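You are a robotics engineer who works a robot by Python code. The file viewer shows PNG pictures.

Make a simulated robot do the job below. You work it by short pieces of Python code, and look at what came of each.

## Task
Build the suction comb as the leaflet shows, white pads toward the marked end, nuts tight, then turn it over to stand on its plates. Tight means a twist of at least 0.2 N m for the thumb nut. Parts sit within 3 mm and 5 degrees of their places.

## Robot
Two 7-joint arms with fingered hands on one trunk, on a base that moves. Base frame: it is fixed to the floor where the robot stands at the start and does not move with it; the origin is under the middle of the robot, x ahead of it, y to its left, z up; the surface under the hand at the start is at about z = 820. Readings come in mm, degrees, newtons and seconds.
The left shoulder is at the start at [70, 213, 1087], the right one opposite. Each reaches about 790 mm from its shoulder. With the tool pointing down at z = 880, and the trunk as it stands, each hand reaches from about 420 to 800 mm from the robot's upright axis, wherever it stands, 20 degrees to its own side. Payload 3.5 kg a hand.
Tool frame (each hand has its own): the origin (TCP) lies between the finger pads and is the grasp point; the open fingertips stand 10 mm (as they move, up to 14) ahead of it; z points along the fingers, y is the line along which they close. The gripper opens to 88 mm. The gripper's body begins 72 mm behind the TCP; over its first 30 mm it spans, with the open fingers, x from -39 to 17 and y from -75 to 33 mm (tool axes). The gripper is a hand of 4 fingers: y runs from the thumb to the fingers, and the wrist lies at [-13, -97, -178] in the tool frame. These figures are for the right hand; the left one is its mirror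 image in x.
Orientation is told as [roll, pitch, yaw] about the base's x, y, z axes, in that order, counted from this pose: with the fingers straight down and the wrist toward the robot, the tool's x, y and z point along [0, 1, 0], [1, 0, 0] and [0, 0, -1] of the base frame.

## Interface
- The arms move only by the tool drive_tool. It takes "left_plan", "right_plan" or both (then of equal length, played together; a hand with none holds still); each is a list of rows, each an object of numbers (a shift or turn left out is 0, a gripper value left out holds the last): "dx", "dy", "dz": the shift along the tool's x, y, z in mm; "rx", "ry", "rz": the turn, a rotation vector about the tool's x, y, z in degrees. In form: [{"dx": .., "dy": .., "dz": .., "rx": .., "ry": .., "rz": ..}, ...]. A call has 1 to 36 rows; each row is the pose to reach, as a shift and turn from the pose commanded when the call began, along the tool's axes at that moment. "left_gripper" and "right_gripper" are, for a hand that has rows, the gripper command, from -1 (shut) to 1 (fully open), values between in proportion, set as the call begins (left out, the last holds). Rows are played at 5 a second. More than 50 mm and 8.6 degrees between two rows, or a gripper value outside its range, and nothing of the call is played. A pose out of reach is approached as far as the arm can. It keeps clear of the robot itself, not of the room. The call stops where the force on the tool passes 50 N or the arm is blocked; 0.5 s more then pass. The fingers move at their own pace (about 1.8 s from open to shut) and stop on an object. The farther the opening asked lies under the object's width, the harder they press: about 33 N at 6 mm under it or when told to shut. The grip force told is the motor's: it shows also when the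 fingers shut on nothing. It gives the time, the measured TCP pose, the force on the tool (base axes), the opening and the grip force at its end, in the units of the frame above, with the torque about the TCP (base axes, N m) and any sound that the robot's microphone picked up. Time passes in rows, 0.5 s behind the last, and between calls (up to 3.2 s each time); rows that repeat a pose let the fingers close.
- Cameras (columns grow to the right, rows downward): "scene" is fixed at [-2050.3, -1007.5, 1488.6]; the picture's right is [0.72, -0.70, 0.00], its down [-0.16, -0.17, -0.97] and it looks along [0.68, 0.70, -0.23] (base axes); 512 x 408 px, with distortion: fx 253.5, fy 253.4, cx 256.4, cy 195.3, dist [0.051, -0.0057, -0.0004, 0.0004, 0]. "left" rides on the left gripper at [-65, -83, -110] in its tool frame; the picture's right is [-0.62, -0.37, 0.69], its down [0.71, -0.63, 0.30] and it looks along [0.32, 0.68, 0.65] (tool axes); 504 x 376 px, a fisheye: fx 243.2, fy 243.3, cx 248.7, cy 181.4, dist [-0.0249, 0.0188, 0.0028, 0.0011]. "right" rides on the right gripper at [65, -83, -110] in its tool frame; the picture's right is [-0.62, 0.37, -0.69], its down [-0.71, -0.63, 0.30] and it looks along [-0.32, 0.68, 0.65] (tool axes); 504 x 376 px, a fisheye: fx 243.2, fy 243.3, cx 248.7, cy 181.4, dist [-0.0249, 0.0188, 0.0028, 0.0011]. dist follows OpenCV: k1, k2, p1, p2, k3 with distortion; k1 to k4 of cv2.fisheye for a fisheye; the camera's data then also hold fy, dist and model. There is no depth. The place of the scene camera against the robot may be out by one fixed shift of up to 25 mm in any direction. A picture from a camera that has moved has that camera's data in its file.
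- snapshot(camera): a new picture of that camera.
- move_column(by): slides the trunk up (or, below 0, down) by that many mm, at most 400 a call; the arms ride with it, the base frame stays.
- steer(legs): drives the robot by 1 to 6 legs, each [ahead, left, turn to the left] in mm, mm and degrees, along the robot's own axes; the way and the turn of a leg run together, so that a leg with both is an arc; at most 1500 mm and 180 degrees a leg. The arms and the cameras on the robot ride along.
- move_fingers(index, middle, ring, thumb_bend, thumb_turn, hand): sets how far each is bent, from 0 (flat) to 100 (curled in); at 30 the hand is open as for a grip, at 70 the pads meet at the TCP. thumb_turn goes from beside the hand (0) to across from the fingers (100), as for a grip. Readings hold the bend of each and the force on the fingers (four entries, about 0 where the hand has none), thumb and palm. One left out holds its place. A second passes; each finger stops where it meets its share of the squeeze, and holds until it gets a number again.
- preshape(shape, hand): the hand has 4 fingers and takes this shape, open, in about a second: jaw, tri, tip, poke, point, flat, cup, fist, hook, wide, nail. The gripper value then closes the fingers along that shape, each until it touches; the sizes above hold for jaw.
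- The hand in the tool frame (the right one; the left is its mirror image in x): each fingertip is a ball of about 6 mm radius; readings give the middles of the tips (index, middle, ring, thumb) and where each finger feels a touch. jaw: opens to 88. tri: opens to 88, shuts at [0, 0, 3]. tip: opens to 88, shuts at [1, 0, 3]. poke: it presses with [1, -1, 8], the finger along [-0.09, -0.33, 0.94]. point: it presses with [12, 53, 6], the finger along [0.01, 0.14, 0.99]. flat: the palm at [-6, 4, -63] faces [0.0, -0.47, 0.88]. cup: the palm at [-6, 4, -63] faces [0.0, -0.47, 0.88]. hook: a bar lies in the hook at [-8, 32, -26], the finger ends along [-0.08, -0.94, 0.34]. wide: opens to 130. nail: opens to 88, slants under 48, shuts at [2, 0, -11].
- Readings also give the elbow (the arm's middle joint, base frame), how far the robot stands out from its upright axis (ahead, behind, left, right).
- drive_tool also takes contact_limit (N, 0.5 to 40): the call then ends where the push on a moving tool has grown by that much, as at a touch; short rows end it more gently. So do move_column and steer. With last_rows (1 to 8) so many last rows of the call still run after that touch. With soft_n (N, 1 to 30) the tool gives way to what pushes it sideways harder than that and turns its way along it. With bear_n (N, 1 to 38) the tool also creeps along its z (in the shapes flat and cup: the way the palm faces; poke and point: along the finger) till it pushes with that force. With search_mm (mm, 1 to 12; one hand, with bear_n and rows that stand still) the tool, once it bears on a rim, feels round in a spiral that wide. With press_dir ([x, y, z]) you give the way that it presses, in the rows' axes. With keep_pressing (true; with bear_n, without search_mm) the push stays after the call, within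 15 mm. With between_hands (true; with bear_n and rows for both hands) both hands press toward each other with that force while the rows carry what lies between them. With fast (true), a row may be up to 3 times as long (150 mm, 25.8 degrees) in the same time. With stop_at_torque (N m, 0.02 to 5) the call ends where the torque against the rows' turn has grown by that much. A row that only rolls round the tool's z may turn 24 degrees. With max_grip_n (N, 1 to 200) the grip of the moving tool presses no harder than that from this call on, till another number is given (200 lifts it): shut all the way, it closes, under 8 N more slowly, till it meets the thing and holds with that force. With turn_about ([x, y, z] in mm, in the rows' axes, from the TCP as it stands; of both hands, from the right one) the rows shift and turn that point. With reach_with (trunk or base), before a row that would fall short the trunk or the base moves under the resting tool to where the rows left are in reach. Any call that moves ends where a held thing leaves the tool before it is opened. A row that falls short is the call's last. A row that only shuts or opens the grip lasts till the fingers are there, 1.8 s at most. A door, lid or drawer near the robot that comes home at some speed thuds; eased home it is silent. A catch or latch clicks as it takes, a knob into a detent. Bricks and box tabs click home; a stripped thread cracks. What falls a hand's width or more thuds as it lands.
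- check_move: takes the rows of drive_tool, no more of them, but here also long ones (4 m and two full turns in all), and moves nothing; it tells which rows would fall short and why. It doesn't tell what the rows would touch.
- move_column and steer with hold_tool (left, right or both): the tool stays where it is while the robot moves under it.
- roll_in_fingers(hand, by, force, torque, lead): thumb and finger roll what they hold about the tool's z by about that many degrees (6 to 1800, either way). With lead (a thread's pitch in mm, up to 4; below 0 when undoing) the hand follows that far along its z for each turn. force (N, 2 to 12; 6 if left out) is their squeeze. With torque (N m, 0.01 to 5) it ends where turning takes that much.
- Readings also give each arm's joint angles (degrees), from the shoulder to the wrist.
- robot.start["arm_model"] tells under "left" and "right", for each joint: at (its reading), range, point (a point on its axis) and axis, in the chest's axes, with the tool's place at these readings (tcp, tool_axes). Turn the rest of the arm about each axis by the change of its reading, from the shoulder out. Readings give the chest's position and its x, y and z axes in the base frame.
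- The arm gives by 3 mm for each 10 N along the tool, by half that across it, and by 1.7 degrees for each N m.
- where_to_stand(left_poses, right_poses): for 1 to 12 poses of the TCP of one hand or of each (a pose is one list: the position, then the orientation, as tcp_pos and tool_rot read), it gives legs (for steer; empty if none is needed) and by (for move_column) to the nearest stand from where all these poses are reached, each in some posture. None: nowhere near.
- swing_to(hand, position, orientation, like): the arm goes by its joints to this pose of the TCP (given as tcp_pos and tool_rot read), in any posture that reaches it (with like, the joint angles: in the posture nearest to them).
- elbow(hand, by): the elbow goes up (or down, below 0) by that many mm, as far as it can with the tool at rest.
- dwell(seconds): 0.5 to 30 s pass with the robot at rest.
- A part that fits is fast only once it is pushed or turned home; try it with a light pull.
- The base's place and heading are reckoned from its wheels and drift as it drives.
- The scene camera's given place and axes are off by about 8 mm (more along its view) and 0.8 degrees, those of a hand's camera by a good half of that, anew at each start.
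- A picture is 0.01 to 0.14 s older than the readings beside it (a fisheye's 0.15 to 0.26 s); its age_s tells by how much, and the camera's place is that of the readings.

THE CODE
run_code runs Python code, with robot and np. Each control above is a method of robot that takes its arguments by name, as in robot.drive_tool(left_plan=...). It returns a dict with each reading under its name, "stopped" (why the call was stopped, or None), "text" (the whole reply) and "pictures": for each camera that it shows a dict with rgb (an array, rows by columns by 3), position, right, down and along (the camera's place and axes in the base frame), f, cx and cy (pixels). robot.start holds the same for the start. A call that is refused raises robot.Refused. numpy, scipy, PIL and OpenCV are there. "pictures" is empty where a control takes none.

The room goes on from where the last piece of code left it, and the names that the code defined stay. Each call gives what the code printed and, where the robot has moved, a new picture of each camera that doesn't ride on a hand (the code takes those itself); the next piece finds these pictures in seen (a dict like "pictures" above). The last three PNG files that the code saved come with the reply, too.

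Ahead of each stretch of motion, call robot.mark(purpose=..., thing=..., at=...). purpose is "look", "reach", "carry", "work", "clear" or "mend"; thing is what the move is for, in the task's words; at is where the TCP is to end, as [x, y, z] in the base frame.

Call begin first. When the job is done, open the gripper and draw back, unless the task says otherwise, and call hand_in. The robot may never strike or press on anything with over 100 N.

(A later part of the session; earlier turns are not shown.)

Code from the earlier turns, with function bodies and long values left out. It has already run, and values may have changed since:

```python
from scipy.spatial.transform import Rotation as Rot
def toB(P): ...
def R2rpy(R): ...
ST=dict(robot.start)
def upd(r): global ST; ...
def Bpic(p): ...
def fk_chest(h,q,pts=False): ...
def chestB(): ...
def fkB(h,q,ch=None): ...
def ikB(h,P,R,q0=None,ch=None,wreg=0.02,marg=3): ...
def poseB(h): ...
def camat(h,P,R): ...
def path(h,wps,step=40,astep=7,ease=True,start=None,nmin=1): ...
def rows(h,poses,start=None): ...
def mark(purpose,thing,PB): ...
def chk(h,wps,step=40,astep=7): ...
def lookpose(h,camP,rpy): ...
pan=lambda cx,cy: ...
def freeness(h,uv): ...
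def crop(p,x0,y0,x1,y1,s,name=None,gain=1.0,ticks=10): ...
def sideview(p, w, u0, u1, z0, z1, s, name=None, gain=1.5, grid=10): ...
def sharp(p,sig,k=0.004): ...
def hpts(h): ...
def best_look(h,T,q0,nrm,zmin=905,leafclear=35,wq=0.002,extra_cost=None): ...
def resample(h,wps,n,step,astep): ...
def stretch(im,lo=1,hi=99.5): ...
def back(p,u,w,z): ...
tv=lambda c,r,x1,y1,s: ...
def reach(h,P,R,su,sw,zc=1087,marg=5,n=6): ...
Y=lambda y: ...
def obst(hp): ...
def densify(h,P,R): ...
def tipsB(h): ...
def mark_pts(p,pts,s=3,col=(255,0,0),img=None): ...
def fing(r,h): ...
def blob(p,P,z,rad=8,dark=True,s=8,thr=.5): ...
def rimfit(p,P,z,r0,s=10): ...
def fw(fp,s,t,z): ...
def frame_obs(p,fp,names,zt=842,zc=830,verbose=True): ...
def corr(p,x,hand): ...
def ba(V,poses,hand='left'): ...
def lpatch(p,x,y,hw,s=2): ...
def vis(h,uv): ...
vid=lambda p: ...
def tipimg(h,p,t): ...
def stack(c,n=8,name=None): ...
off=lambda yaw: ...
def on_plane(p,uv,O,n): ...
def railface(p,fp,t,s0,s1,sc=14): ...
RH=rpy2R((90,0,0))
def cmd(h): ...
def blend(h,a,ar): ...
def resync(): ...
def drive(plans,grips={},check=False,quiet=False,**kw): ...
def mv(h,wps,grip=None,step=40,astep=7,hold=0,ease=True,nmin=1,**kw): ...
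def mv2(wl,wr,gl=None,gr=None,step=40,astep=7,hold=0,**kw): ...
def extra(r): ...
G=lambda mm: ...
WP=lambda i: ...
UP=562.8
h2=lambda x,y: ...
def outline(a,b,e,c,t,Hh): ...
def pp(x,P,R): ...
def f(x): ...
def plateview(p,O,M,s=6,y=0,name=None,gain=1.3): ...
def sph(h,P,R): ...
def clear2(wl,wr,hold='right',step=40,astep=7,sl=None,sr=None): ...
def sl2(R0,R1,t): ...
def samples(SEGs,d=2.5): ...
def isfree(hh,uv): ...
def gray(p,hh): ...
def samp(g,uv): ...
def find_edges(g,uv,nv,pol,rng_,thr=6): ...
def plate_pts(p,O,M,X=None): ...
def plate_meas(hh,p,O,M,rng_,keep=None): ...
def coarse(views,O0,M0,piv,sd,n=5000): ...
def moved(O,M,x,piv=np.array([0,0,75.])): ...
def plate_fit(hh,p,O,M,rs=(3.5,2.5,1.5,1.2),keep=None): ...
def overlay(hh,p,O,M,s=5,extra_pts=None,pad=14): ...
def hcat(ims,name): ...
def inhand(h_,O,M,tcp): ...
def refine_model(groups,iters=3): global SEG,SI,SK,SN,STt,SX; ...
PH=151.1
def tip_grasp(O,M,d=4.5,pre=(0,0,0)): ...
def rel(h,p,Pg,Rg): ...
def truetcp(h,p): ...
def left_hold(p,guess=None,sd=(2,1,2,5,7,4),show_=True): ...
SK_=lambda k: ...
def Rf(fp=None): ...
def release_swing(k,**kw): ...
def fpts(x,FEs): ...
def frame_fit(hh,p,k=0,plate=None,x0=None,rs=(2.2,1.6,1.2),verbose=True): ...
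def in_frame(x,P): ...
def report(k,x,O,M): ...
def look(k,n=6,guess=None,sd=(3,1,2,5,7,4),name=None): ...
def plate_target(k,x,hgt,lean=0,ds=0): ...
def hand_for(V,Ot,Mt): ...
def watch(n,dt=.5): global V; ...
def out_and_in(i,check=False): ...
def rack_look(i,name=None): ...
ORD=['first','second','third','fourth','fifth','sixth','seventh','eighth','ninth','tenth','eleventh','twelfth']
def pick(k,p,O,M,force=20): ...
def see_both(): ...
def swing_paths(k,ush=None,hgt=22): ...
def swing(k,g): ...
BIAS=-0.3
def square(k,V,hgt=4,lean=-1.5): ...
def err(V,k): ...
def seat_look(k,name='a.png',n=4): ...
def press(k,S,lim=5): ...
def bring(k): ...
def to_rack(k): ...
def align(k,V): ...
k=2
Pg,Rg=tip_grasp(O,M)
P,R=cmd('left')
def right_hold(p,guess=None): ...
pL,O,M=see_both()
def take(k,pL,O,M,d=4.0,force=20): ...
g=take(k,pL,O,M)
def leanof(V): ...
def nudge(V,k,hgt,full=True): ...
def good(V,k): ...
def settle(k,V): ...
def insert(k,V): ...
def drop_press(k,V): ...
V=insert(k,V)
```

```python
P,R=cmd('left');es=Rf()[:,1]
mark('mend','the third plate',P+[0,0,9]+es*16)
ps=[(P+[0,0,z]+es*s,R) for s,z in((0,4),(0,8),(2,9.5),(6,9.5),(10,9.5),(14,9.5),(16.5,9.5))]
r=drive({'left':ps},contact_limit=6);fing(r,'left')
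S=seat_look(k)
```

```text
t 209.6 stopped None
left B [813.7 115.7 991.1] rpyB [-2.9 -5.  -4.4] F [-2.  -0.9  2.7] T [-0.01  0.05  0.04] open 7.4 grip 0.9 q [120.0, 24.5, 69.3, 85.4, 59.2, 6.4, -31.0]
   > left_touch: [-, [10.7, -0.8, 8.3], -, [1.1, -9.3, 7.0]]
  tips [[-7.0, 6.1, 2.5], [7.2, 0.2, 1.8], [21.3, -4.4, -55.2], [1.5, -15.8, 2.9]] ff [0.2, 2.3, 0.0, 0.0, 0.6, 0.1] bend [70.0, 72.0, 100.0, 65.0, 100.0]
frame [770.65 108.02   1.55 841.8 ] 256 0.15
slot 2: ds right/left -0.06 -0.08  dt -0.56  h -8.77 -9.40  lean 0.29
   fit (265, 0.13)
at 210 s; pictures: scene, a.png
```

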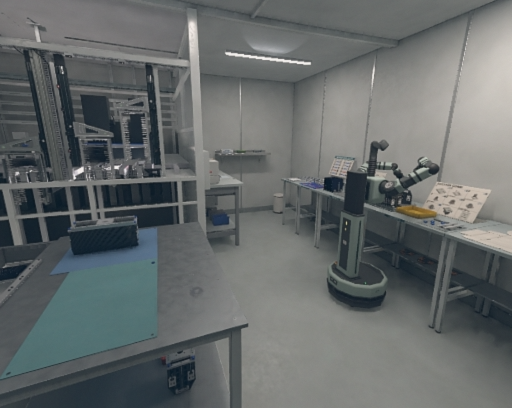

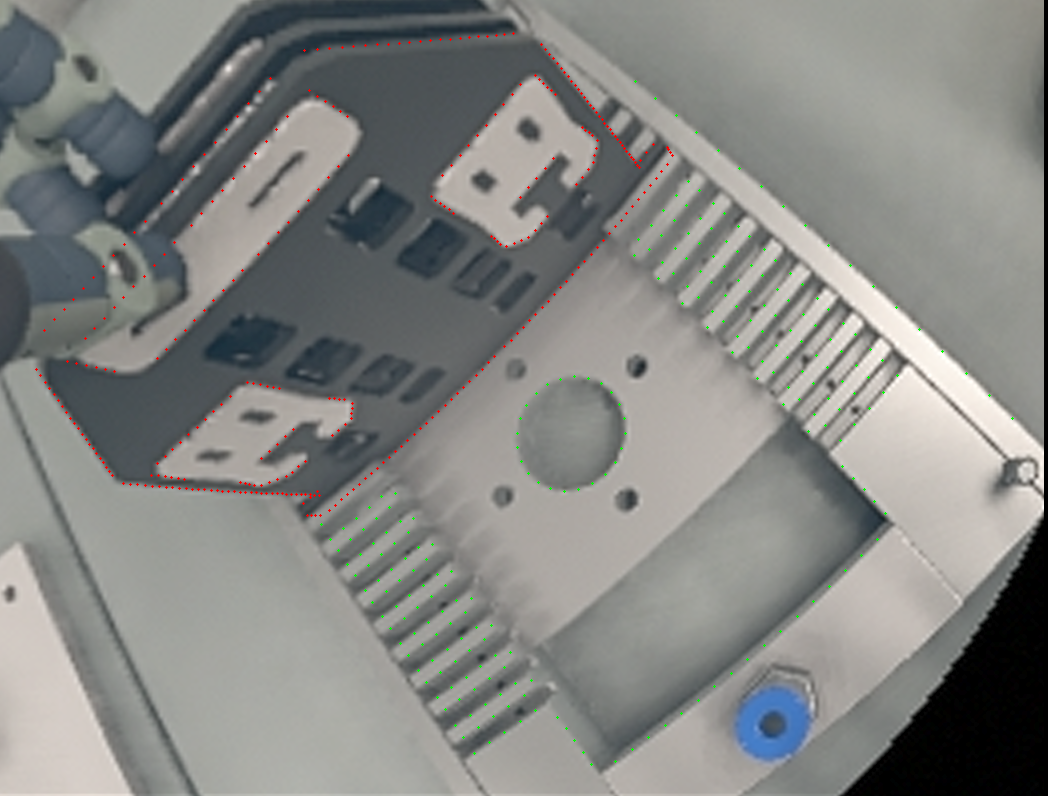

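```python
def press(k,S,lim=5):
    P,R=truetcp('left',S['p']);tp=np.array(ST['left_fingertips'])[:2].mean(0);ball=P+R@np.array([0.3,.5*tp[1]+2.0,2.8])
    b=in_frame(S['x'],ball);d=np.array([S['e'][2,0]*.6+SK_(k)*.4,0,S['e'][2,2]])-b;print('  ball to top',d.round(1))
    Pc,Rc=cmd('left');es=Rf()[:,1];up=max(d[2]+6+2.5,1.5);z0=d[2]+6
    ps=[(Pc+[0,0,up],Rc),(Pc+es*d[0]*.55+[0,0,up+.5],Rc),(Pc+es*d[0]+[0,0,up],Rc)]+[(Pc+es*d[0]+[0,0,z0-z],Rc) for z in(1,4,7,9.5)]
    mark('work',f'the {ORD[k]} plate',ps[-2][0])
    r=drive({'left':ps},contact_limit=lim,quiet=True);print('press',bool(r['stopped']),toB(r['left_wrist_force']).round(1),r.get('left_touch'),'snap' in r['text']);return r
r=press(k,S,6);S=seat_look(k)
```

```text
ball to top [-12.1  -5.5  -4.9]
press True [0.1 0.4 1.1] [None, [8.5, 2.0, 10.1], None, None] True
frame [771.06 108.06   1.52 841.51] 255 0.12
slot 2: ds right/left -0.57 -0.30  dt -0.44  h -9.88 -10.59  lean -0.20
   fit (260, 0.11)
at 212 s; pictures: scene, a.png
```

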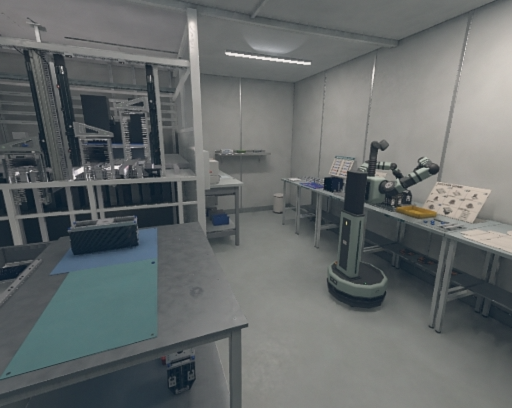

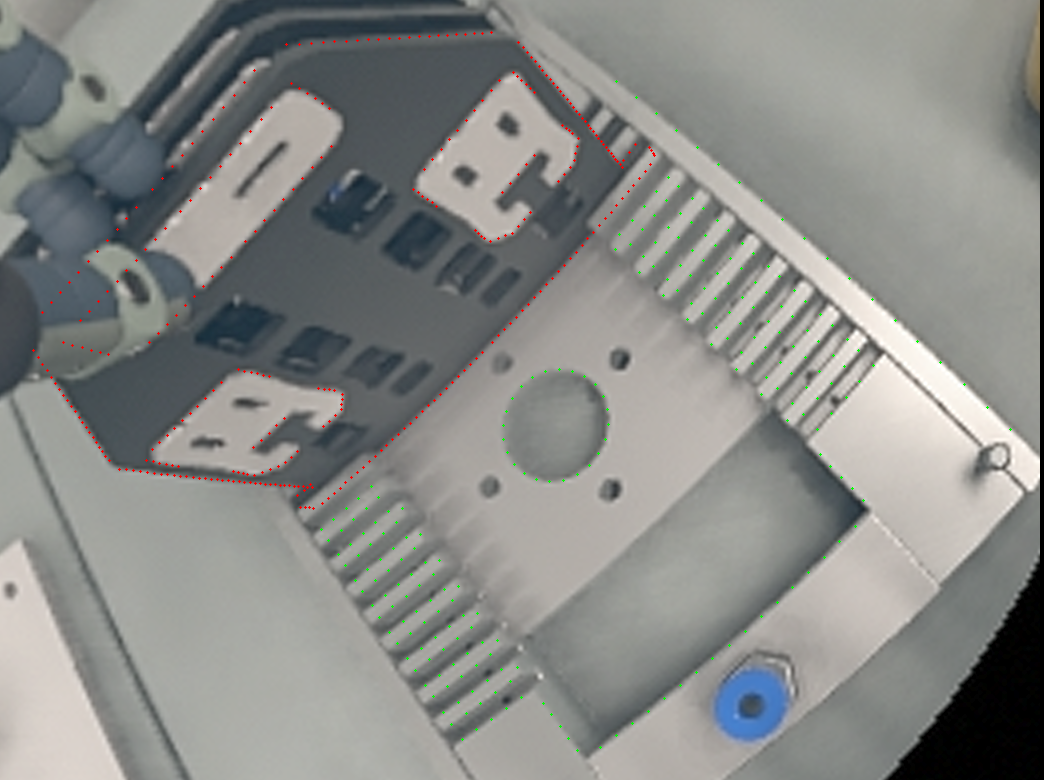

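```python
RHO=RH@Rot.from_rotvec(np.radians([5.5,-8,-1])).as_matrix().T
def pick(k,p,O,M,force=25):
    i=11-k;top=O+M@[0,1.5,0];Pt,Rt=rel('right',p,top+[0,1.0,-7.0],Y(90));Rt=cmd('right')[1]
    assert np.linalg.norm(top-[UP,WP(i),977])<6
    mark('reach',f'the {ORD[k]} plate',Pt)
    r=mv('right',[(Pt+[0,0,14],Rt),(Pt,Rt)],step=5,ease=False,contact_limit=3,quiet=True)
    if r['stopped']:
        short=(poseB('right')[0]-Pt)[2];print('touch on the way down',round(short,1),r.get('right_touch'))
        assert short<3.5;Pt=cmd('right')[0]
    r=mv('right',[(Pt+[0,-.7,0],Rt)],grip=-1,hold=3,max_grip_n=force,quiet=True);print('right grip',r['right_finger_force'],r['right_touch'],toB(r['right_wrist_force']).round(1))
    assert r['right_finger forces'][0]>3 and r['right_finger forces'][1]>3 and r['right_finger forces'][4]>8
def to_rack(k):
    wl,wr=out_and_in(11-k);c=clear2(wl,wr,None)[0];assert c.min()>30,c
    assert mv2(wl,wr,check=True)
    mark('reach',f'the {ORD[k]} plate',wr[-1][0])
    r=mv2(wl,wr,gl=G(42),gr=G(10),hold=1,quiet=True);assert not r['stopped'],r['stopped']
    return rack_look(11-k)
def nudge(V,k,hgt,full=True):
    ln_=leanof(V);lt=float(np.clip(ln_,-1.2,-.5)) if full else ln_
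    Ot,Mt=plate_target(k,V['x'],hgt,lt,BIAS);Ot=Ot+Rf()[:,0]*-.3
    return hand_for(V,Ot,Mt)
def good(V,k): return err(V,k)<=(1.45 if V['e'][:2,2].min()>1.8 else 1.0) and V['e'][:2,2].min()>0.3 and -1.7<leanof(V)<0.1 and abs(V['e'][0,2]-V['e'][1,2])<2.2
def insert(k,V):
    Pt,Rt=nudge(V,k,1.5,False)
    mark('work',f'the {ORD[k]} plate',Pt-[0,0,6])
    ps=[(Pt,Rt),(Pt-[0,0,3.2],Rt),(Pt-[0,0,5.2],Rt),(Pt-[0,0,7.2],Rt)]
    r=drive({'left':ps},contact_limit=2.5,quiet=True);print('insert',bool(r['stopped']),toB(r['left_wrist_force']).round(1),'snap' in r['text'])
    V=look(k,4,guess=V['g'],sd=(1,1,1,2,2,2),name='a.png');V['snap']='snap' in r['text'];return V
def drop_press(k,V):
    assert V['e'][:2,2].max()<-0.9 and np.abs(V['e'][:2,0]-SK_(k)).max()<1.8,'not in the slot'
    r=upd(robot.move_fingers(thumb_bend=62,hand='left'));snap=V['snap'] or 'snap' in r['text'];print('release',toB(r['left_wrist_force']).round(1),snap)
    S=seat_look(k);assert S['e'][:2,2].max()<-6 and abs(leanof(S))<2.2
    if not snap:
        r=press(k,S,6);snap='snap' in r['text'];S=seat_look(k)
    assert snap,'no snap'
    return S
def cycle(k):
    global g,V,S,pL,O,M
    pick(k,*to_rack(k));pL,O,M=bring(k)
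    g=take(k,pL,O,M);V=swing(k,g);V=square(k,V,4.5,-1.3);V=settle(k,V);V=insert(k,V);S=drop_press(k,V);print('DONE',k,ST['time_s'])
k=3;cycle(k)
```

```text
every row is in reach
rack 8 39 [562.3 171.6 978.5] expected 171.4
right grip 24.4 [[7.5, 0.9, 3.6], [-7.5, 0.5, 2.6], None, [-0.2, -2.5, 1.7]] [0.2 0.6 0.3]
bring 25 clear of left 53 17 lowest 1001
every row is in reach
R fit 99 (296, 0.12) [ 3.7 -0.3 -8.2] [ 8.1 -5.8 -1.5]
left sees (304, 0.2) [-8.7 -5.3 29. ] [-2.8  2.3  0.7] differs from right by [ 0.3 -2.8  0.8]
  last correction (242, 0.16) [-0.2  0.5  0.1] [0.3 0.3 1.8]
L fit 89 (278, 0.15) tip edge in hand [-2.5 -1.2 -1.7] turn [-0.5  1.5  0.7]
left grip 20.5 [11.9, 8.5, 0.0, 0.1, 20.2, 0.1] 228.9
swing: right hand 41 stack 11 rack 88 lowest 864
every row is in reach
L fit 80 (260, 0.14) tip edge in hand [-3.7 -0.7 -1.2] turn [ 6.5  2.1 -2.9]
frame [772.21 107.69   1.47 840.66] 211 0.11
slot 3: ds right/left -19.10 -25.51  dt 1.36  h 20.14 24.76  lean 2.60
L fit 71 (249, 0.16) tip edge in hand [-2.2 -0.5 -0.9] turn [7.6 1.2 4.7]
frame [770.72 107.71   1.48 840.7 ] 241 0.12
slot 3: ds right/left -9.80 5.59  dt 0.11  h 5.11 4.03  lean -0.31
Traceback (most recent call last):
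  File "code98", line 42, in <module>
    k=3;cycle(k)
        ~~~~~^^^
  File "code98", line 41, in cycle
    g=take(k,pL,O,M);V=swing(k,g);V=square(k,V,4.5,-1.3);V=settle(k,V);V=insert(k,V);S=drop_press(k,V);print('DONE',k,ST['time_s'])
                                                           ~~~~~~^^^^^
  File "code95", line 11, in settle
    assert err(V,k)<9
           ^^^^^^^^^^
AssertionError
at 236 s; pictures: scene, a.png
```

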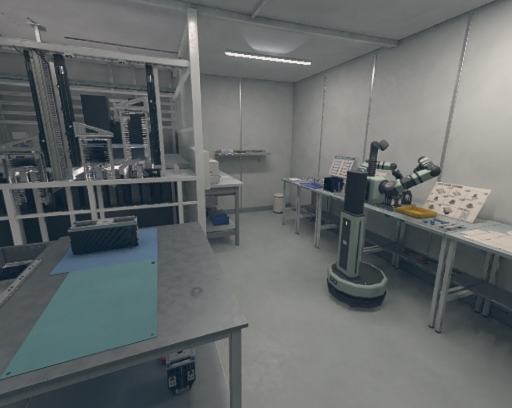

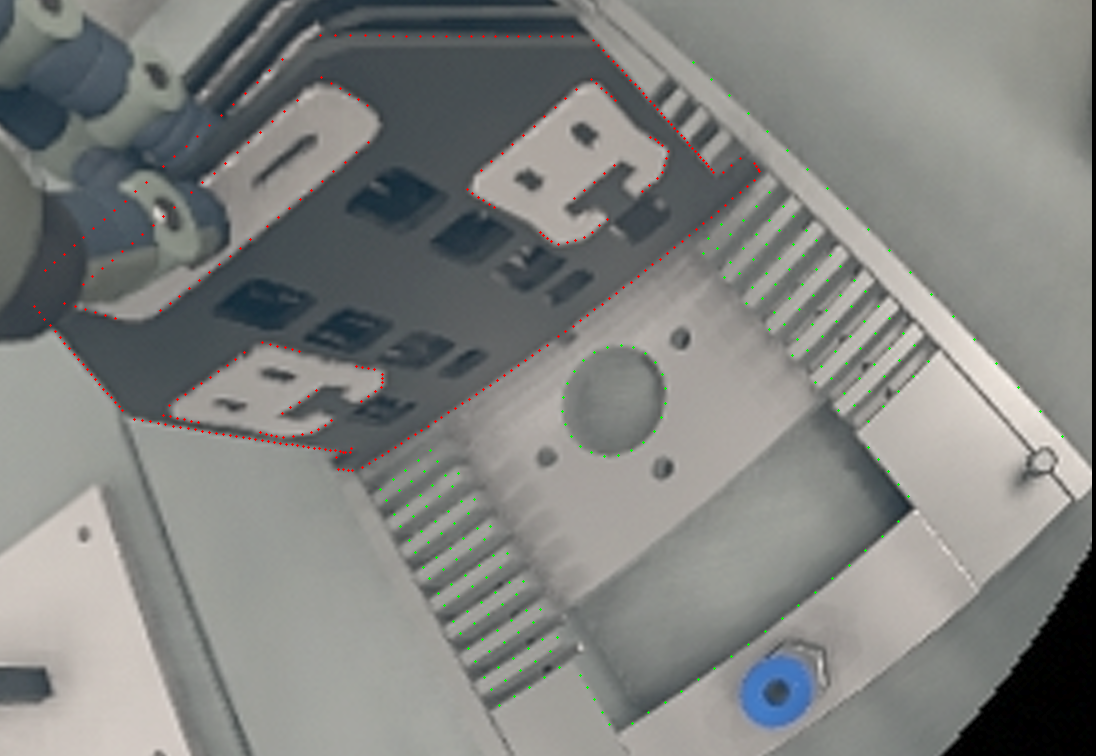

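```python
import inspect, dis
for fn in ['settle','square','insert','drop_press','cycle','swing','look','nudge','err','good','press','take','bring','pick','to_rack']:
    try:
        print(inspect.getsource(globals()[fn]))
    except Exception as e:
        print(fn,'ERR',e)
print(k, {a:(b if np.size(b)<10 else '...') for a,b in V.items()} if isinstance(V,dict) else V)
```

```text
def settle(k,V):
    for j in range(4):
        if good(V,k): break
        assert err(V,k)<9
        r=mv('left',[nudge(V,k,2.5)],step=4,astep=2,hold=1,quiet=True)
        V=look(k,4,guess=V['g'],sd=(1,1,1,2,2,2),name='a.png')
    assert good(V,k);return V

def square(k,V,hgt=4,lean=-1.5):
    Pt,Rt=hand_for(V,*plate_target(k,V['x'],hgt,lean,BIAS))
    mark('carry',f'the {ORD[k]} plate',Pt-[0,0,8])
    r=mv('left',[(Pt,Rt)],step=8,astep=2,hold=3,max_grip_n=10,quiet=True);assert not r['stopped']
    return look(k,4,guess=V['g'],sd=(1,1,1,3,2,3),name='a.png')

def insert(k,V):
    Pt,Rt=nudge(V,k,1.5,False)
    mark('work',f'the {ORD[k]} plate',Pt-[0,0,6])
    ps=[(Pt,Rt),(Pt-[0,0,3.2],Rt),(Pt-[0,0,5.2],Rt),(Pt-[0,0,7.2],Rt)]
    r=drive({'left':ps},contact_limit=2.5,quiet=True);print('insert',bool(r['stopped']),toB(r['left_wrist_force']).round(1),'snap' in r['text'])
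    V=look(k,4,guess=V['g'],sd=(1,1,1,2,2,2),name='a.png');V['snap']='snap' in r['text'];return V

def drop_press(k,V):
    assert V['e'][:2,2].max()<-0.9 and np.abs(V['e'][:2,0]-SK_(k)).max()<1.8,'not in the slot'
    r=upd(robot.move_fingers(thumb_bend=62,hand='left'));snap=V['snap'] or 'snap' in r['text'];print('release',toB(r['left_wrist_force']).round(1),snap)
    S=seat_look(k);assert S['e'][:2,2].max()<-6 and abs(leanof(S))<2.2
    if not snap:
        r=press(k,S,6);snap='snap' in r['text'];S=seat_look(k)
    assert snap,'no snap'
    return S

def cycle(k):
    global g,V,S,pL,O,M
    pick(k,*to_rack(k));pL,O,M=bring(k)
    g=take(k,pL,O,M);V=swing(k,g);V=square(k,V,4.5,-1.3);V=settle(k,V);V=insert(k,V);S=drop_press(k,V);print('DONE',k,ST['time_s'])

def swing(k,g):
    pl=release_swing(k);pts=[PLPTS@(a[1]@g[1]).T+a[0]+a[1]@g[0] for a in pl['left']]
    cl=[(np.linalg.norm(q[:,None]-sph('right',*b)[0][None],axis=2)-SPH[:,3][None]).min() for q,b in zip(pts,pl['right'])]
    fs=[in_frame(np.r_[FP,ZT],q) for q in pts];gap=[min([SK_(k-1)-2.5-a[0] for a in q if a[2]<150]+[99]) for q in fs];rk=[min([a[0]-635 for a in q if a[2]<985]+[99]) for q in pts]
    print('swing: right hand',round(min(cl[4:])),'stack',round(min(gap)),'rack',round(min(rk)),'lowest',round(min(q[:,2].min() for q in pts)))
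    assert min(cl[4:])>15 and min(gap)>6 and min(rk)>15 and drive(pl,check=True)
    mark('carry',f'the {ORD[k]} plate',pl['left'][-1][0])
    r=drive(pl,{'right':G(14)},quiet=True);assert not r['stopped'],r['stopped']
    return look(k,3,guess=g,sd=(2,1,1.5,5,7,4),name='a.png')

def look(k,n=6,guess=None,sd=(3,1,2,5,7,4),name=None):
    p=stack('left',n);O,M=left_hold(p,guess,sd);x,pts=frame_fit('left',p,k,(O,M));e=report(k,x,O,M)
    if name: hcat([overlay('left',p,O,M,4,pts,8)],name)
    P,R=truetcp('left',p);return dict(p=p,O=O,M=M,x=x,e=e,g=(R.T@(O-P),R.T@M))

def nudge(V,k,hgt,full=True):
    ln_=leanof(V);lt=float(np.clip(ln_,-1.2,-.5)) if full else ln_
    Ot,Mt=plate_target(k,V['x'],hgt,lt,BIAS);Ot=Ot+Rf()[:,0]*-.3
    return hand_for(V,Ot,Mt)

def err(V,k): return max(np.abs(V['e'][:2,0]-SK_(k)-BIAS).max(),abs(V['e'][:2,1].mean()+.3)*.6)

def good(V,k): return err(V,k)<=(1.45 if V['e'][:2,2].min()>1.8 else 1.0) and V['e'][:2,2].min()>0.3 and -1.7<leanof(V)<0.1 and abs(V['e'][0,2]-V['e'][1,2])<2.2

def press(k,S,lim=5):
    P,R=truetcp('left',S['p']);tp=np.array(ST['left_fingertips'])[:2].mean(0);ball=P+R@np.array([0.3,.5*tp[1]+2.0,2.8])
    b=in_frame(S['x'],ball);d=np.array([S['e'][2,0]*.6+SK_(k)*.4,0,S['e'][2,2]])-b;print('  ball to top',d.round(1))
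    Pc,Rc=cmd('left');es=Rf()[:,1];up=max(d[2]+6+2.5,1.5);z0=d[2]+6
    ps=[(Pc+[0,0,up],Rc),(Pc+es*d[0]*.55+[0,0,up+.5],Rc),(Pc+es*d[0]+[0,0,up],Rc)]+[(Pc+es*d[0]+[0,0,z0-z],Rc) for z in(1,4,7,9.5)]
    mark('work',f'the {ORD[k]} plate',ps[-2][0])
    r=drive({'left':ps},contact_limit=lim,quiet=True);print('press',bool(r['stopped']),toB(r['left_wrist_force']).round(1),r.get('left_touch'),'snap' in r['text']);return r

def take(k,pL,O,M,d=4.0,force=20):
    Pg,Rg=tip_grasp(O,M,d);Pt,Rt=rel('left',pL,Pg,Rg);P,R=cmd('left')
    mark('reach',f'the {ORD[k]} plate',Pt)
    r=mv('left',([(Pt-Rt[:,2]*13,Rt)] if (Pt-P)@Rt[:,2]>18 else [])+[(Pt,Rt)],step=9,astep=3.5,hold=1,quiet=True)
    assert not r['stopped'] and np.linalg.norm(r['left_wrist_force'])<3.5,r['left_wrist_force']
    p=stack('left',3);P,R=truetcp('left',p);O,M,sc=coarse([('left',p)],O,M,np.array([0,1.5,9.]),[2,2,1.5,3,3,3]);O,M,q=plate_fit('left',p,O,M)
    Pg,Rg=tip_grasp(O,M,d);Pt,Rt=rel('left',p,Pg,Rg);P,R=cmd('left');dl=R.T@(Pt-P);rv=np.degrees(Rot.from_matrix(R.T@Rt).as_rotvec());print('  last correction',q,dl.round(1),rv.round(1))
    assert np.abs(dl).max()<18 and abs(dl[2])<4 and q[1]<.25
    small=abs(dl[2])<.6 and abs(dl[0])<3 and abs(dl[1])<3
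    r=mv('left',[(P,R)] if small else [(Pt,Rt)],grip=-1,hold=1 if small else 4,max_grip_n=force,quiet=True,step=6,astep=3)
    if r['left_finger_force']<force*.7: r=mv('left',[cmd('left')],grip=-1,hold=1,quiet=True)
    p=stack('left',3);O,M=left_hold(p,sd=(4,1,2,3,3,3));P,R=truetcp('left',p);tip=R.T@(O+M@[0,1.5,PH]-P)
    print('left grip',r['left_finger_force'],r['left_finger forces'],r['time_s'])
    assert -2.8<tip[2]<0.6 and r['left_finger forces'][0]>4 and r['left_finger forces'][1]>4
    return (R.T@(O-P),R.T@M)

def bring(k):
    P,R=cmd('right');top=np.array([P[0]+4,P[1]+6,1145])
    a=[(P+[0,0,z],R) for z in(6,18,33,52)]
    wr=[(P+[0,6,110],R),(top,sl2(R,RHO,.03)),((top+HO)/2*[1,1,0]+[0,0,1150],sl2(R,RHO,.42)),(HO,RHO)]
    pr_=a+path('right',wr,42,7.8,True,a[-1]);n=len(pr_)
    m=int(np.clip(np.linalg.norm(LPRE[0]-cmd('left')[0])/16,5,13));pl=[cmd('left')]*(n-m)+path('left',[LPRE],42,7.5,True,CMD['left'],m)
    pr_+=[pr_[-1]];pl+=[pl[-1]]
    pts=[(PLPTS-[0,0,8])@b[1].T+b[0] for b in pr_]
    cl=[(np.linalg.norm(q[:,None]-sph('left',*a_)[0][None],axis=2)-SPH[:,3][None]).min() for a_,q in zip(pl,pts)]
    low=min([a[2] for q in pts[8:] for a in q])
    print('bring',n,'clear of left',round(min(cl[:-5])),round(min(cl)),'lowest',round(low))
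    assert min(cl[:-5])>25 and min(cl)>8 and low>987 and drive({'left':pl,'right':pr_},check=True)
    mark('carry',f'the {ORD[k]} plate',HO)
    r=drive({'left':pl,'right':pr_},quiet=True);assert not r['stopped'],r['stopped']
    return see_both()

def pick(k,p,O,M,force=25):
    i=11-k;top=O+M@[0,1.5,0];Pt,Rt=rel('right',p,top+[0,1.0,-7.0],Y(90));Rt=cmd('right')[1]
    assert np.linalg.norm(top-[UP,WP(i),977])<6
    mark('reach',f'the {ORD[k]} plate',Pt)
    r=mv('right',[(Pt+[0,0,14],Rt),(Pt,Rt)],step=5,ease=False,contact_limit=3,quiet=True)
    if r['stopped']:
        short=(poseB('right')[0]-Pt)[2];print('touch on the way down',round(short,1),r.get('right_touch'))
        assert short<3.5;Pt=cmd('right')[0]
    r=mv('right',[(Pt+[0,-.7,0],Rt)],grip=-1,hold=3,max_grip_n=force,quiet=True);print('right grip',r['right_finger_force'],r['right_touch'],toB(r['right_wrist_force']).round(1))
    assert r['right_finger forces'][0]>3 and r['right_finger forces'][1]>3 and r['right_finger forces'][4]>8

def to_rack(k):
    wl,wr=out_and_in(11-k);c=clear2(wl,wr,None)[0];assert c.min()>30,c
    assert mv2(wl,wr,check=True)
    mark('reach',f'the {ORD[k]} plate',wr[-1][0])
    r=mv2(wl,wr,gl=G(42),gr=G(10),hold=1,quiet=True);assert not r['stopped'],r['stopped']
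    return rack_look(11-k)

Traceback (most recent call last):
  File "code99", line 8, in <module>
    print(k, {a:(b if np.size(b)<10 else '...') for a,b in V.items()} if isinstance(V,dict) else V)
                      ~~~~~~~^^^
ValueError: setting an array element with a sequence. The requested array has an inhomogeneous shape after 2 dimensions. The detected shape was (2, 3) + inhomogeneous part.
at 236 s; pictures: none, as the robot has not moved
```

```python
print(k,V['e'].round(1),leanof(V))
```

```text
3 [[ 14.  -59.4   5.1]
 [ 29.4  59.6   4. ]
 [ 20.9   1.6 155.7]] -0.3082178323313476
at 236 s; pictures: none, as the robot has not moved
```

```python
def settle(k,V):
    for j in range(4):
        if good(V,k): break
        assert err(V,k)<14
        Pt,Rt=nudge(V,k,2.5 if err(V,k)<6 else 3.2)
        r=mv('left',[(Pt,Rt)],step=4,astep=2.5,hold=1,quiet=True)
        V=look(k,4,guess=V['g'],sd=(1,1,1,2,2,2),name='a.png')
    assert good(V,k);return V
mark('carry','the fourth plate',nudge(V,k,2.5)[0])
V=settle(k,V);V=insert(k,V);S=drop_press(k,V);print(ST['time_s'])
```

```text
L fit 72 (226, 0.18) tip edge in hand [-1.8 -0.4 -0.6] turn [7.2 1.5 4.1]
frame [771.89 108.51   1.5  840.16] 250 0.12
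slot 3: ds right/left 1.23 0.50  dt 0.08  h 3.32 4.06  lean -1.18
L fit 76 (232, 0.12) tip edge in hand [-1.9 -0.4 -0.6] turn [7.6 1.7 4.1]
frame [771.16 107.01   1.6  841.03] 242 0.12
slot 3: ds right/left -2.37 -2.34  dt 1.02  h 2.61 2.99  lean -0.59
L fit 74 (225, 0.16) tip edge in hand [-1.8 -0.5 -0.8] turn [7.1 1.3 4.1]
frame [771.36 107.79   1.52 840.  ] 246 0.11
slot 3: ds right/left 1.08 0.79  dt 0.13  h 2.19 2.14  lean -1.05
insert True [-0.3 -1.1  0.6] False
L fit 73 (230, 0.15) tip edge in hand [-2.5 -0.5 -1. ] turn [7.1 4.3 4.5]
frame [771.44 108.54   1.54 841.65] 241 0.12
slot 3: ds right/left -0.09 0.07  dt 6.34  h -5.47 0.86  lean -0.87
Traceback (most recent call last):
  File "code101", line 11, in <module>
    V=settle(k,V);V=insert(k,V);S=drop_press(k,V);print(ST['time_s'])
                                  ~~~~~~~~~~^^^^^
  File "code98", line 31, in drop_press
    assert V['e'][:2,2].max()<-0.9 and np.abs(V['e'][:2,0]-SK_(k)).max()<1.8,'not in the slot'
           ^^^^^^^^^^^^^^^^^^^^^^^^^^^^^^^^^^^^^^^^^^^^^^^^^^^^^^^^^^^^^^^^^
AssertionError: not in the slot
at 241 s; pictures: scene, a.png
```

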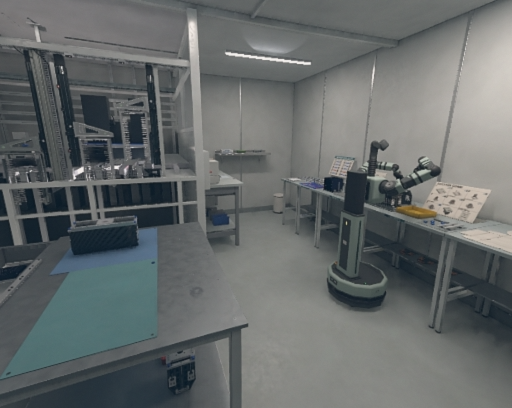

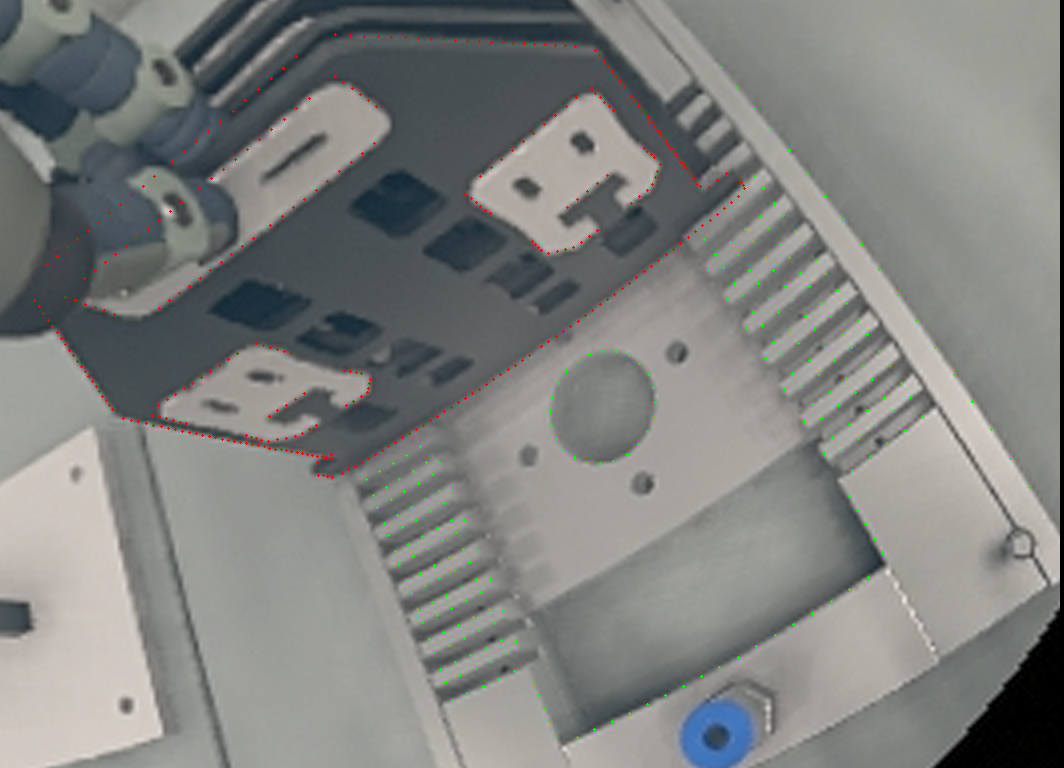

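```python
Pt,Rt=nudge(V,k,2.2);P,R=cmd('left');print((Pt-P).round(1),np.degrees(Rot.from_matrix(Rt@R.T).as_rotvec()).round(1))
mark('mend','the fourth plate',Pt)
r=mv('left',[(P+[0,0,3],R),(Pt,Rt)],step=3,astep=1.5,hold=2,quiet=True);print(r['stopped'],toB(r['left_wrist_force']).round(1))
V=look(k,5,guess=V['g'],sd=(1,1,1,2,3,2),name='a.png');print(good(V,k),BIAS)
```

```text
[-0.3  1.3  4.6] [-3.  -0.1  0.1]
None [-0.3 -0.8 -0.4]
L fit 75 (258, 0.16) tip edge in hand [-2.6 -0.9 -1.1] turn [6.  4.2 3.1]
frame [770.71 108.23   1.52 841.27] 249 0.11
slot 3: ds right/left 3.57 0.95  dt -1.25  h 2.29 1.27  lean -2.08
False -0.3
at 242 s; pictures: scene, a.png
```

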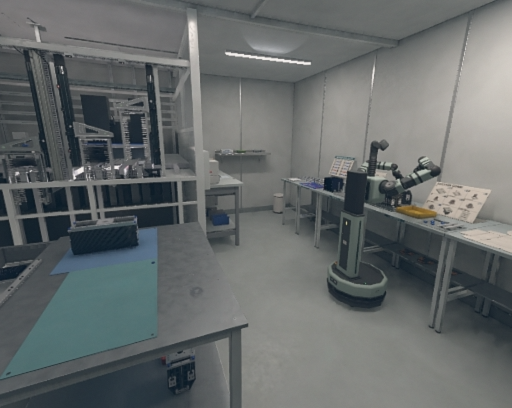

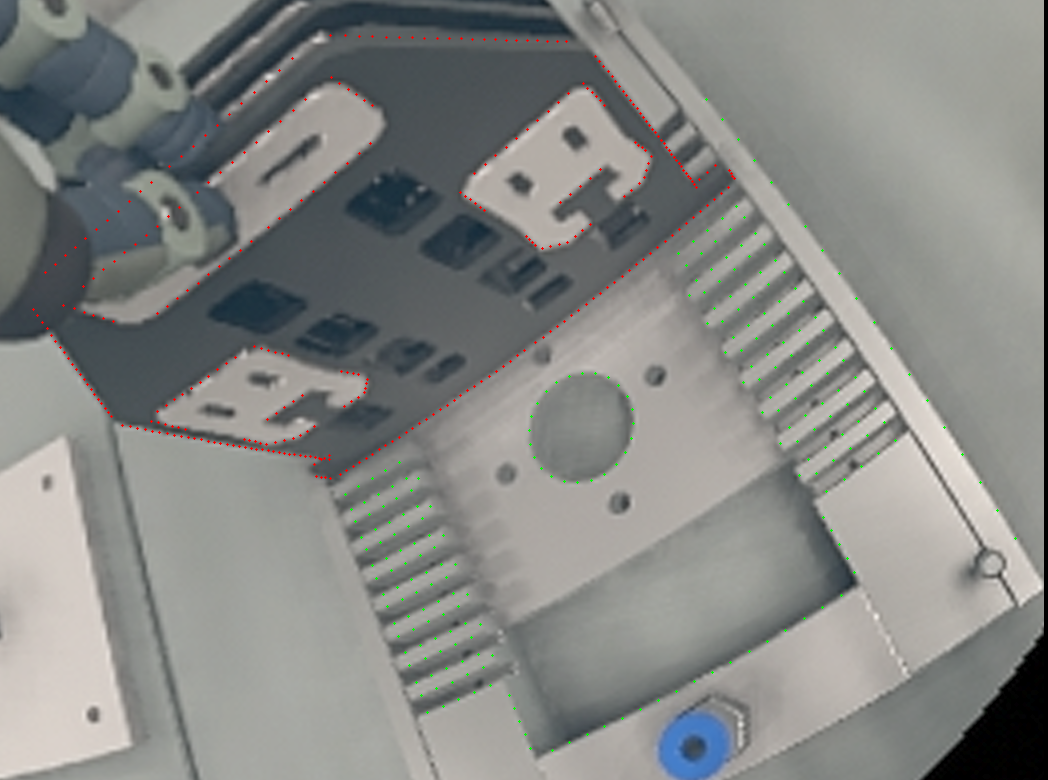

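```python
def good(V,k):
    d=V['e'][:2,0]-SK_(k);return d.max()<.75 and d.min()>-1.45 and -1.6<V['e'][:2,1].mean()<.9 and V['e'][:2,2].min()>0.3 and -1.7<leanof(V)<0.1 and abs(V['e'][0,2]-V['e'][1,2])<2.2
mark('work','the fourth plate',nudge(V,k,2.5)[0])
V=settle(k,V);V=insert(k,V)
```

```text
L fit 74 (254, 0.14) tip edge in hand [-2.8 -1.1 -1.4] turn [5.8 4.1 3.2]
frame [770.53 109.13   0.33 841.2 ] 244 0.14
slot 3: ds right/left 1.78 0.08  dt -0.41  h 1.65 1.57  lean -1.26
L fit 75 (251, 0.15) tip edge in hand [-2.7 -1.  -1.2] turn [5.7 4.  3.2]
frame [769.49 107.99   1.05 841.87] 244 0.12
slot 3: ds right/left -0.41 0.14  dt -0.11  h 2.96 2.89  lean -1.37
insert False [ 0.5 -0.1  2.2] False
L fit 77 (257, 0.17) tip edge in hand [-2.7 -1.  -1.3] turn [5.6 4.  2.7]
frame [771.42 108.99   1.51 838.84] 238 0.12
slot 3: ds right/left -0.82 -0.26  dt -0.86  h -1.73 -2.01  lean -1.44
at 244 s; pictures: scene, a.png
```

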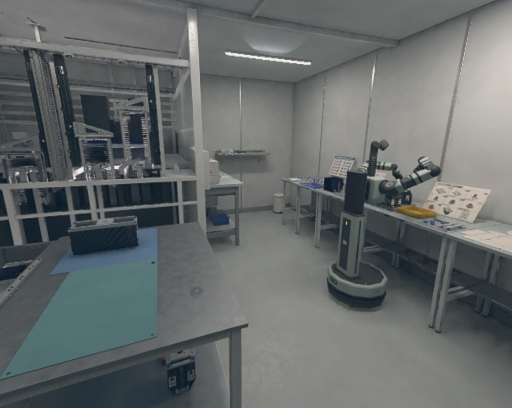

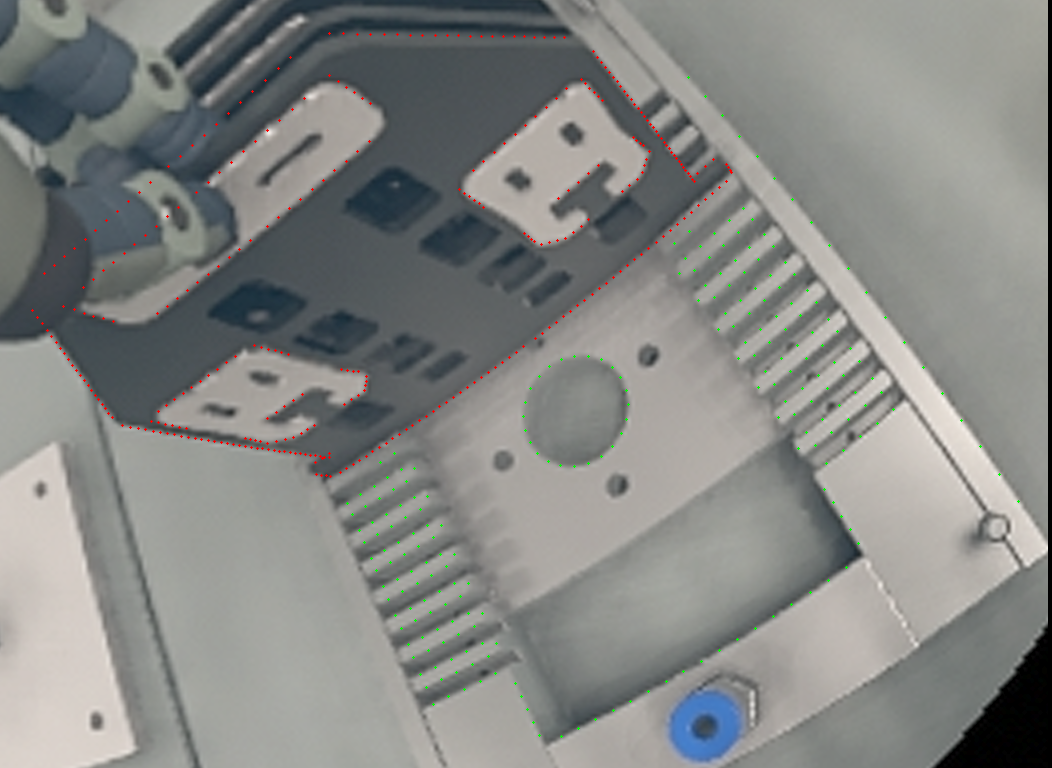

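```python
S=drop_press(k,V);print(ST['time_s'])
```

```text
release [0.8 0.4 1.3] False
frame [770.66 108.18   1.55 840.86] 233 0.13
slot 3: ds right/left -0.47 -0.50  dt -0.16  h -7.36 -6.42  lean -2.49
   fit (233, 0.14)
Traceback (most recent call last):
  File "code104", line 2, in <module>
    S=drop_press(k,V);print(ST['time_s'])
  File "code98", line 33, in drop_press
    S=seat_look(k);assert S['e'][:2,2].max()<-6 and abs(leanof(S))<2.2
                          ^^^^^^^^^^^^^^^^^^^^^^^^^^^^^^^^^^^^^^^^^^^^
AssertionError
at 245 s; pictures: scene, a.png
```

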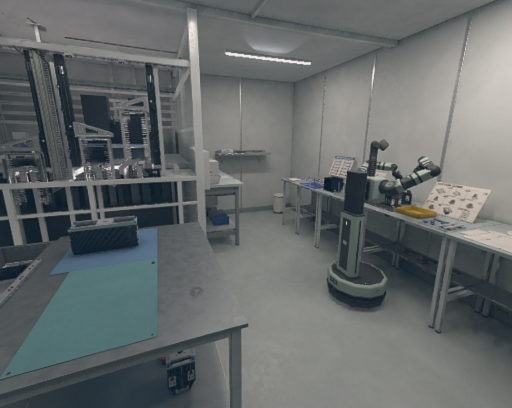

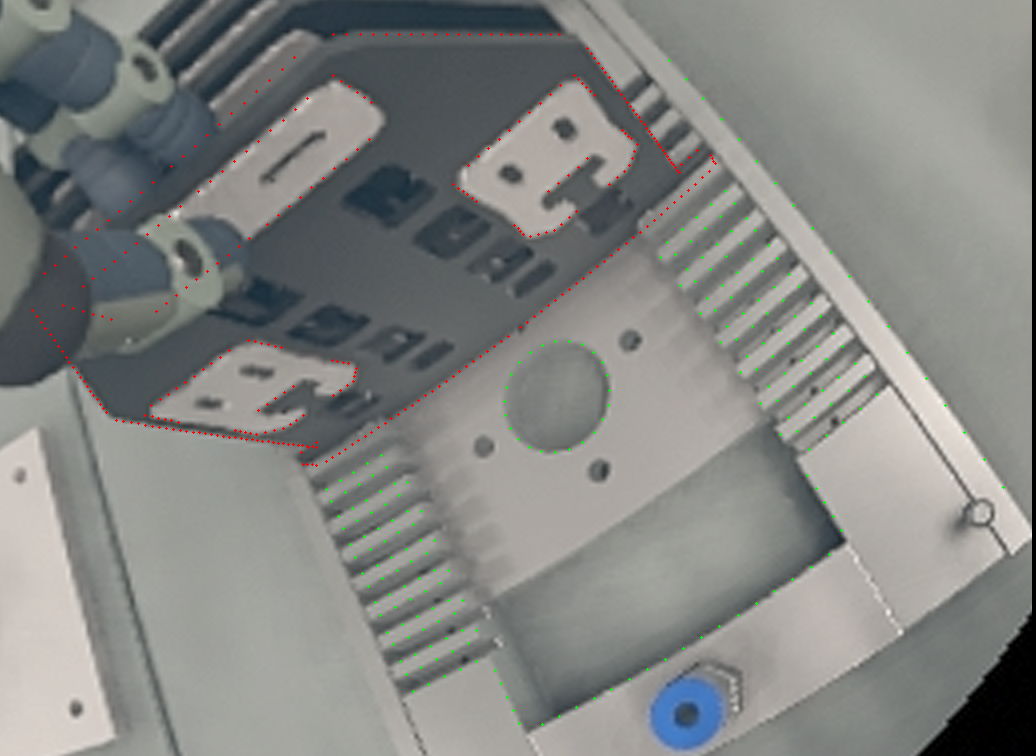

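```python
def press(k,S,lim=5):
    P,R=truetcp('left',S['p']);tp=np.array(ST['left_fingertips'])[:2].mean(0);ball=P+R@np.array([0.3,.5*tp[1]+2.0,2.8])
    off=S['e'][2,0]-SK_(k)
    b=in_frame(S['x'],ball);d=np.array([SK_(k)+off*.85,0,S['e'][2,2]])-b;print('  ball to top',d.round(1))
    Pc,Rc=cmd('left');es=Rf()[:,1];up=max(d[2]+6+2.5,1.5);z0=d[2]+6
    ps=[(Pc+[0,0,up],Rc),(Pc+es*d[0]*.55+[0,0,up+.5],Rc),(Pc+es*d[0]+[0,0,up],Rc)]+[(Pc+es*(d[0]-off*f)+[0,0,z0-z],Rc) for z,f in((1,0),(4,.35),(7,.6),(9.5,.7))]
    mark('work',f'the {ORD[k]} plate',ps[-2][0])
    r=drive({'left':ps},contact_limit=lim,quiet=True);print('press',bool(r['stopped']),toB(r['left_wrist_force']).round(1),r.get('left_touch'),'snap' in r['text']);return r
r=press(k,S,6);S=seat_look(k)
```

```text
ball to top [-3.7 -5.5 -7.5]
press False [-2.2  0.7  1.7] [None, [5.8, 21.6, -3.8], None, None] False
frame [771.4  108.51   1.56 841.59] 237 0.14
slot 3: ds right/left 0.02 -0.15  dt -0.13  h -6.38 -5.39  lean -7.49
   fit (231, 0.15)
at 247 s; pictures: scene, a.png
```

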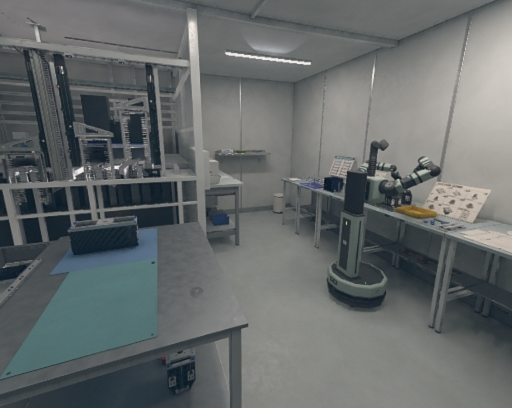

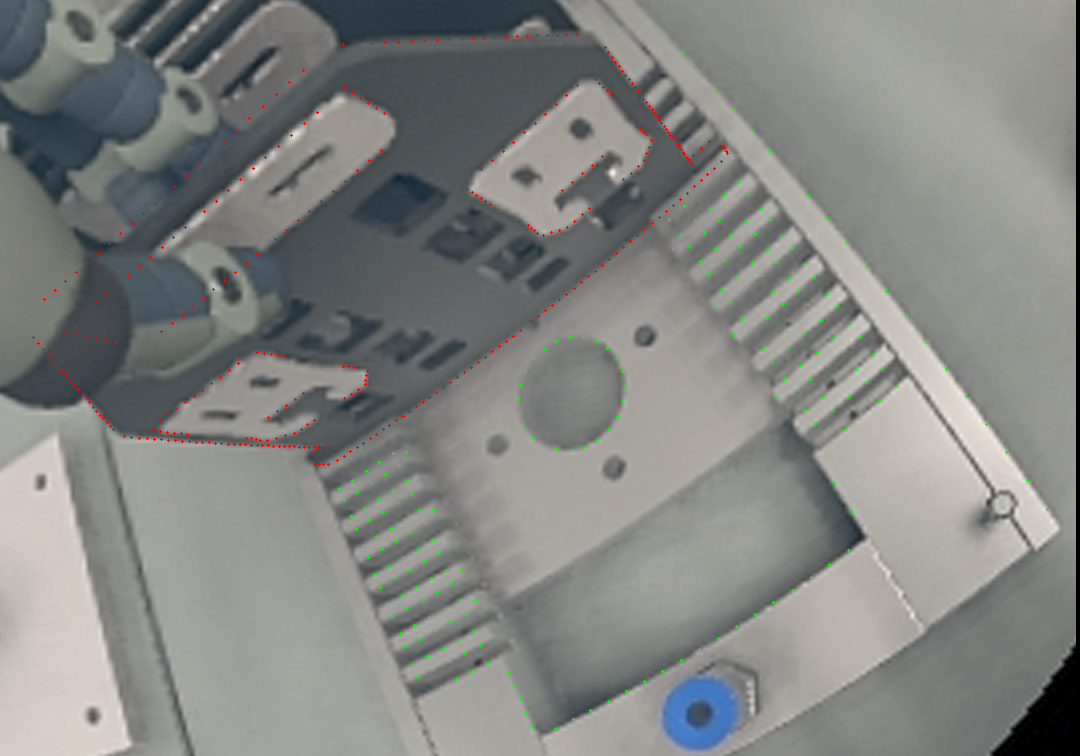

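```python
P,R=truetcp('left',S['p']);tips=np.array(ST['left_fingertips']);print(tips, ST['left_finger bends'] if 'left_finger bends' in ST else [k_ for k_ in ST if k_.startswith('left')])
print('tips in frame',in_frame(S['x'],P+tips@R.T).round(1));print('tcp',in_frame(S['x'],P).round(1),R2rpy(R));print(S['e'].round(1),SK_(k));print(ST['text'])
```

```text
[[ -7.2   3.9   4.3]
 [  7.    2.7   2.9]
 [ 21.3  -3.1 -54.8]
 [  1.2 -15.8   2.8]] ['left_tcp_pos', 'left_tool_rot', 'left_wrist_force', 'left_torque', 'left_opening', 'left_finger_force', 'left_shape', 'left_bend', 'left_finger forces', 'left_fingertips', 'left_joint angles', 'left_elbow', "left joints allow a turn about the tool's z of", 'left_touch', 'left_mean force']
tips in frame [[ 14.2  -5.1 131.6]
 [ 12.3   9.1 131.8]
 [ -1.2  27.  187.2]
 [ -5.8   2.5 130.1]]
tcp [  9.5   2.2 134.9] [-4.23520957 -7.03061589  4.12541136]
[[ 23.8 -60.1  -6.4]
 [ 23.7  59.9  -5.4]
 [  4.   -1.4 143.9]] 23.825
time_s: 247.3
left_tcp_pos: [765.0, -193.4, 975.6]
left_tool_rot: [-4.3, -7.0, -18.2]
left_wrist_force: [-1.8, 1.5, 1.7]
left_torque: [0.04, -0.04, 0.03]
left_opening: 6.3
left_finger_force: 1.3
left_shape: fingers
left_bend: [69.0, 71.0, 100.0, 62.0, 100.0]
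left_finger forces: [0.0, 2.6, 0.0, 0.0, 0.1, 0.0]
left_fingertips: [[-7.2, 3.9, 4.3], [7.0, 2.7, 2.9], [21.3, -3.1, -54.8], [1.2, -15.8, 2.8]]
left_touch: [-, [5.8, 21.6, -3.8], -, -]
left_joint angles: [120.8, 25.0, 69.4, 97.4, 64.9, 15.4, -13.1]
left_elbow: [592.1, 107.8, 1227.0]
right_tcp_pos: [526.2, -298.2, 1090.9]
right_tool_rot: [-0.2, -0.1, 67.8]
right_wrist_force: [-0.3, -0.6, -0.3]
right_torque: [-0.02, 0.0, 0.0]
right_opening: 14.1
right_finger_force: 0.1
right_shape: tri
right_bend: [63.0, 64.0, 95.0, 64.0, 100.0]
right_finger forces: [0.1, 0.0, 0.0, 0.0, 0.1, 0.0]
right_fingertips: [[7.8, 13.6, 2.7], [-7.2, 13.4, 2.8], [-20.6, -5.6, -46.9], [-0.6, -13.9, 2.6]]
right_joint angles: [132.5, 42.6, 81.3, 104.4, 57.6, -47.5, -93.6]
right_elbow: [254.7, -513.6, 1247.7]
left joints allow a turn about the tool's z of: [150.0, -70.0]
trunk travel left (down, up): [-655.0, 185.0]
robot x, y, heading: [181.1, -58.7, -22.6]
stands out: [624.0, 265.0, 382.0, 459.0]
chest position: [184.5, -60.6, 1091.1]
chest axes: [[0.9229, -0.3851, -0.0028], [0.3851, 0.9229, 0.0005], [0.0024, -0.0015, 1.0]]
at 247 s; pictures: none, as the robot has not moved
```

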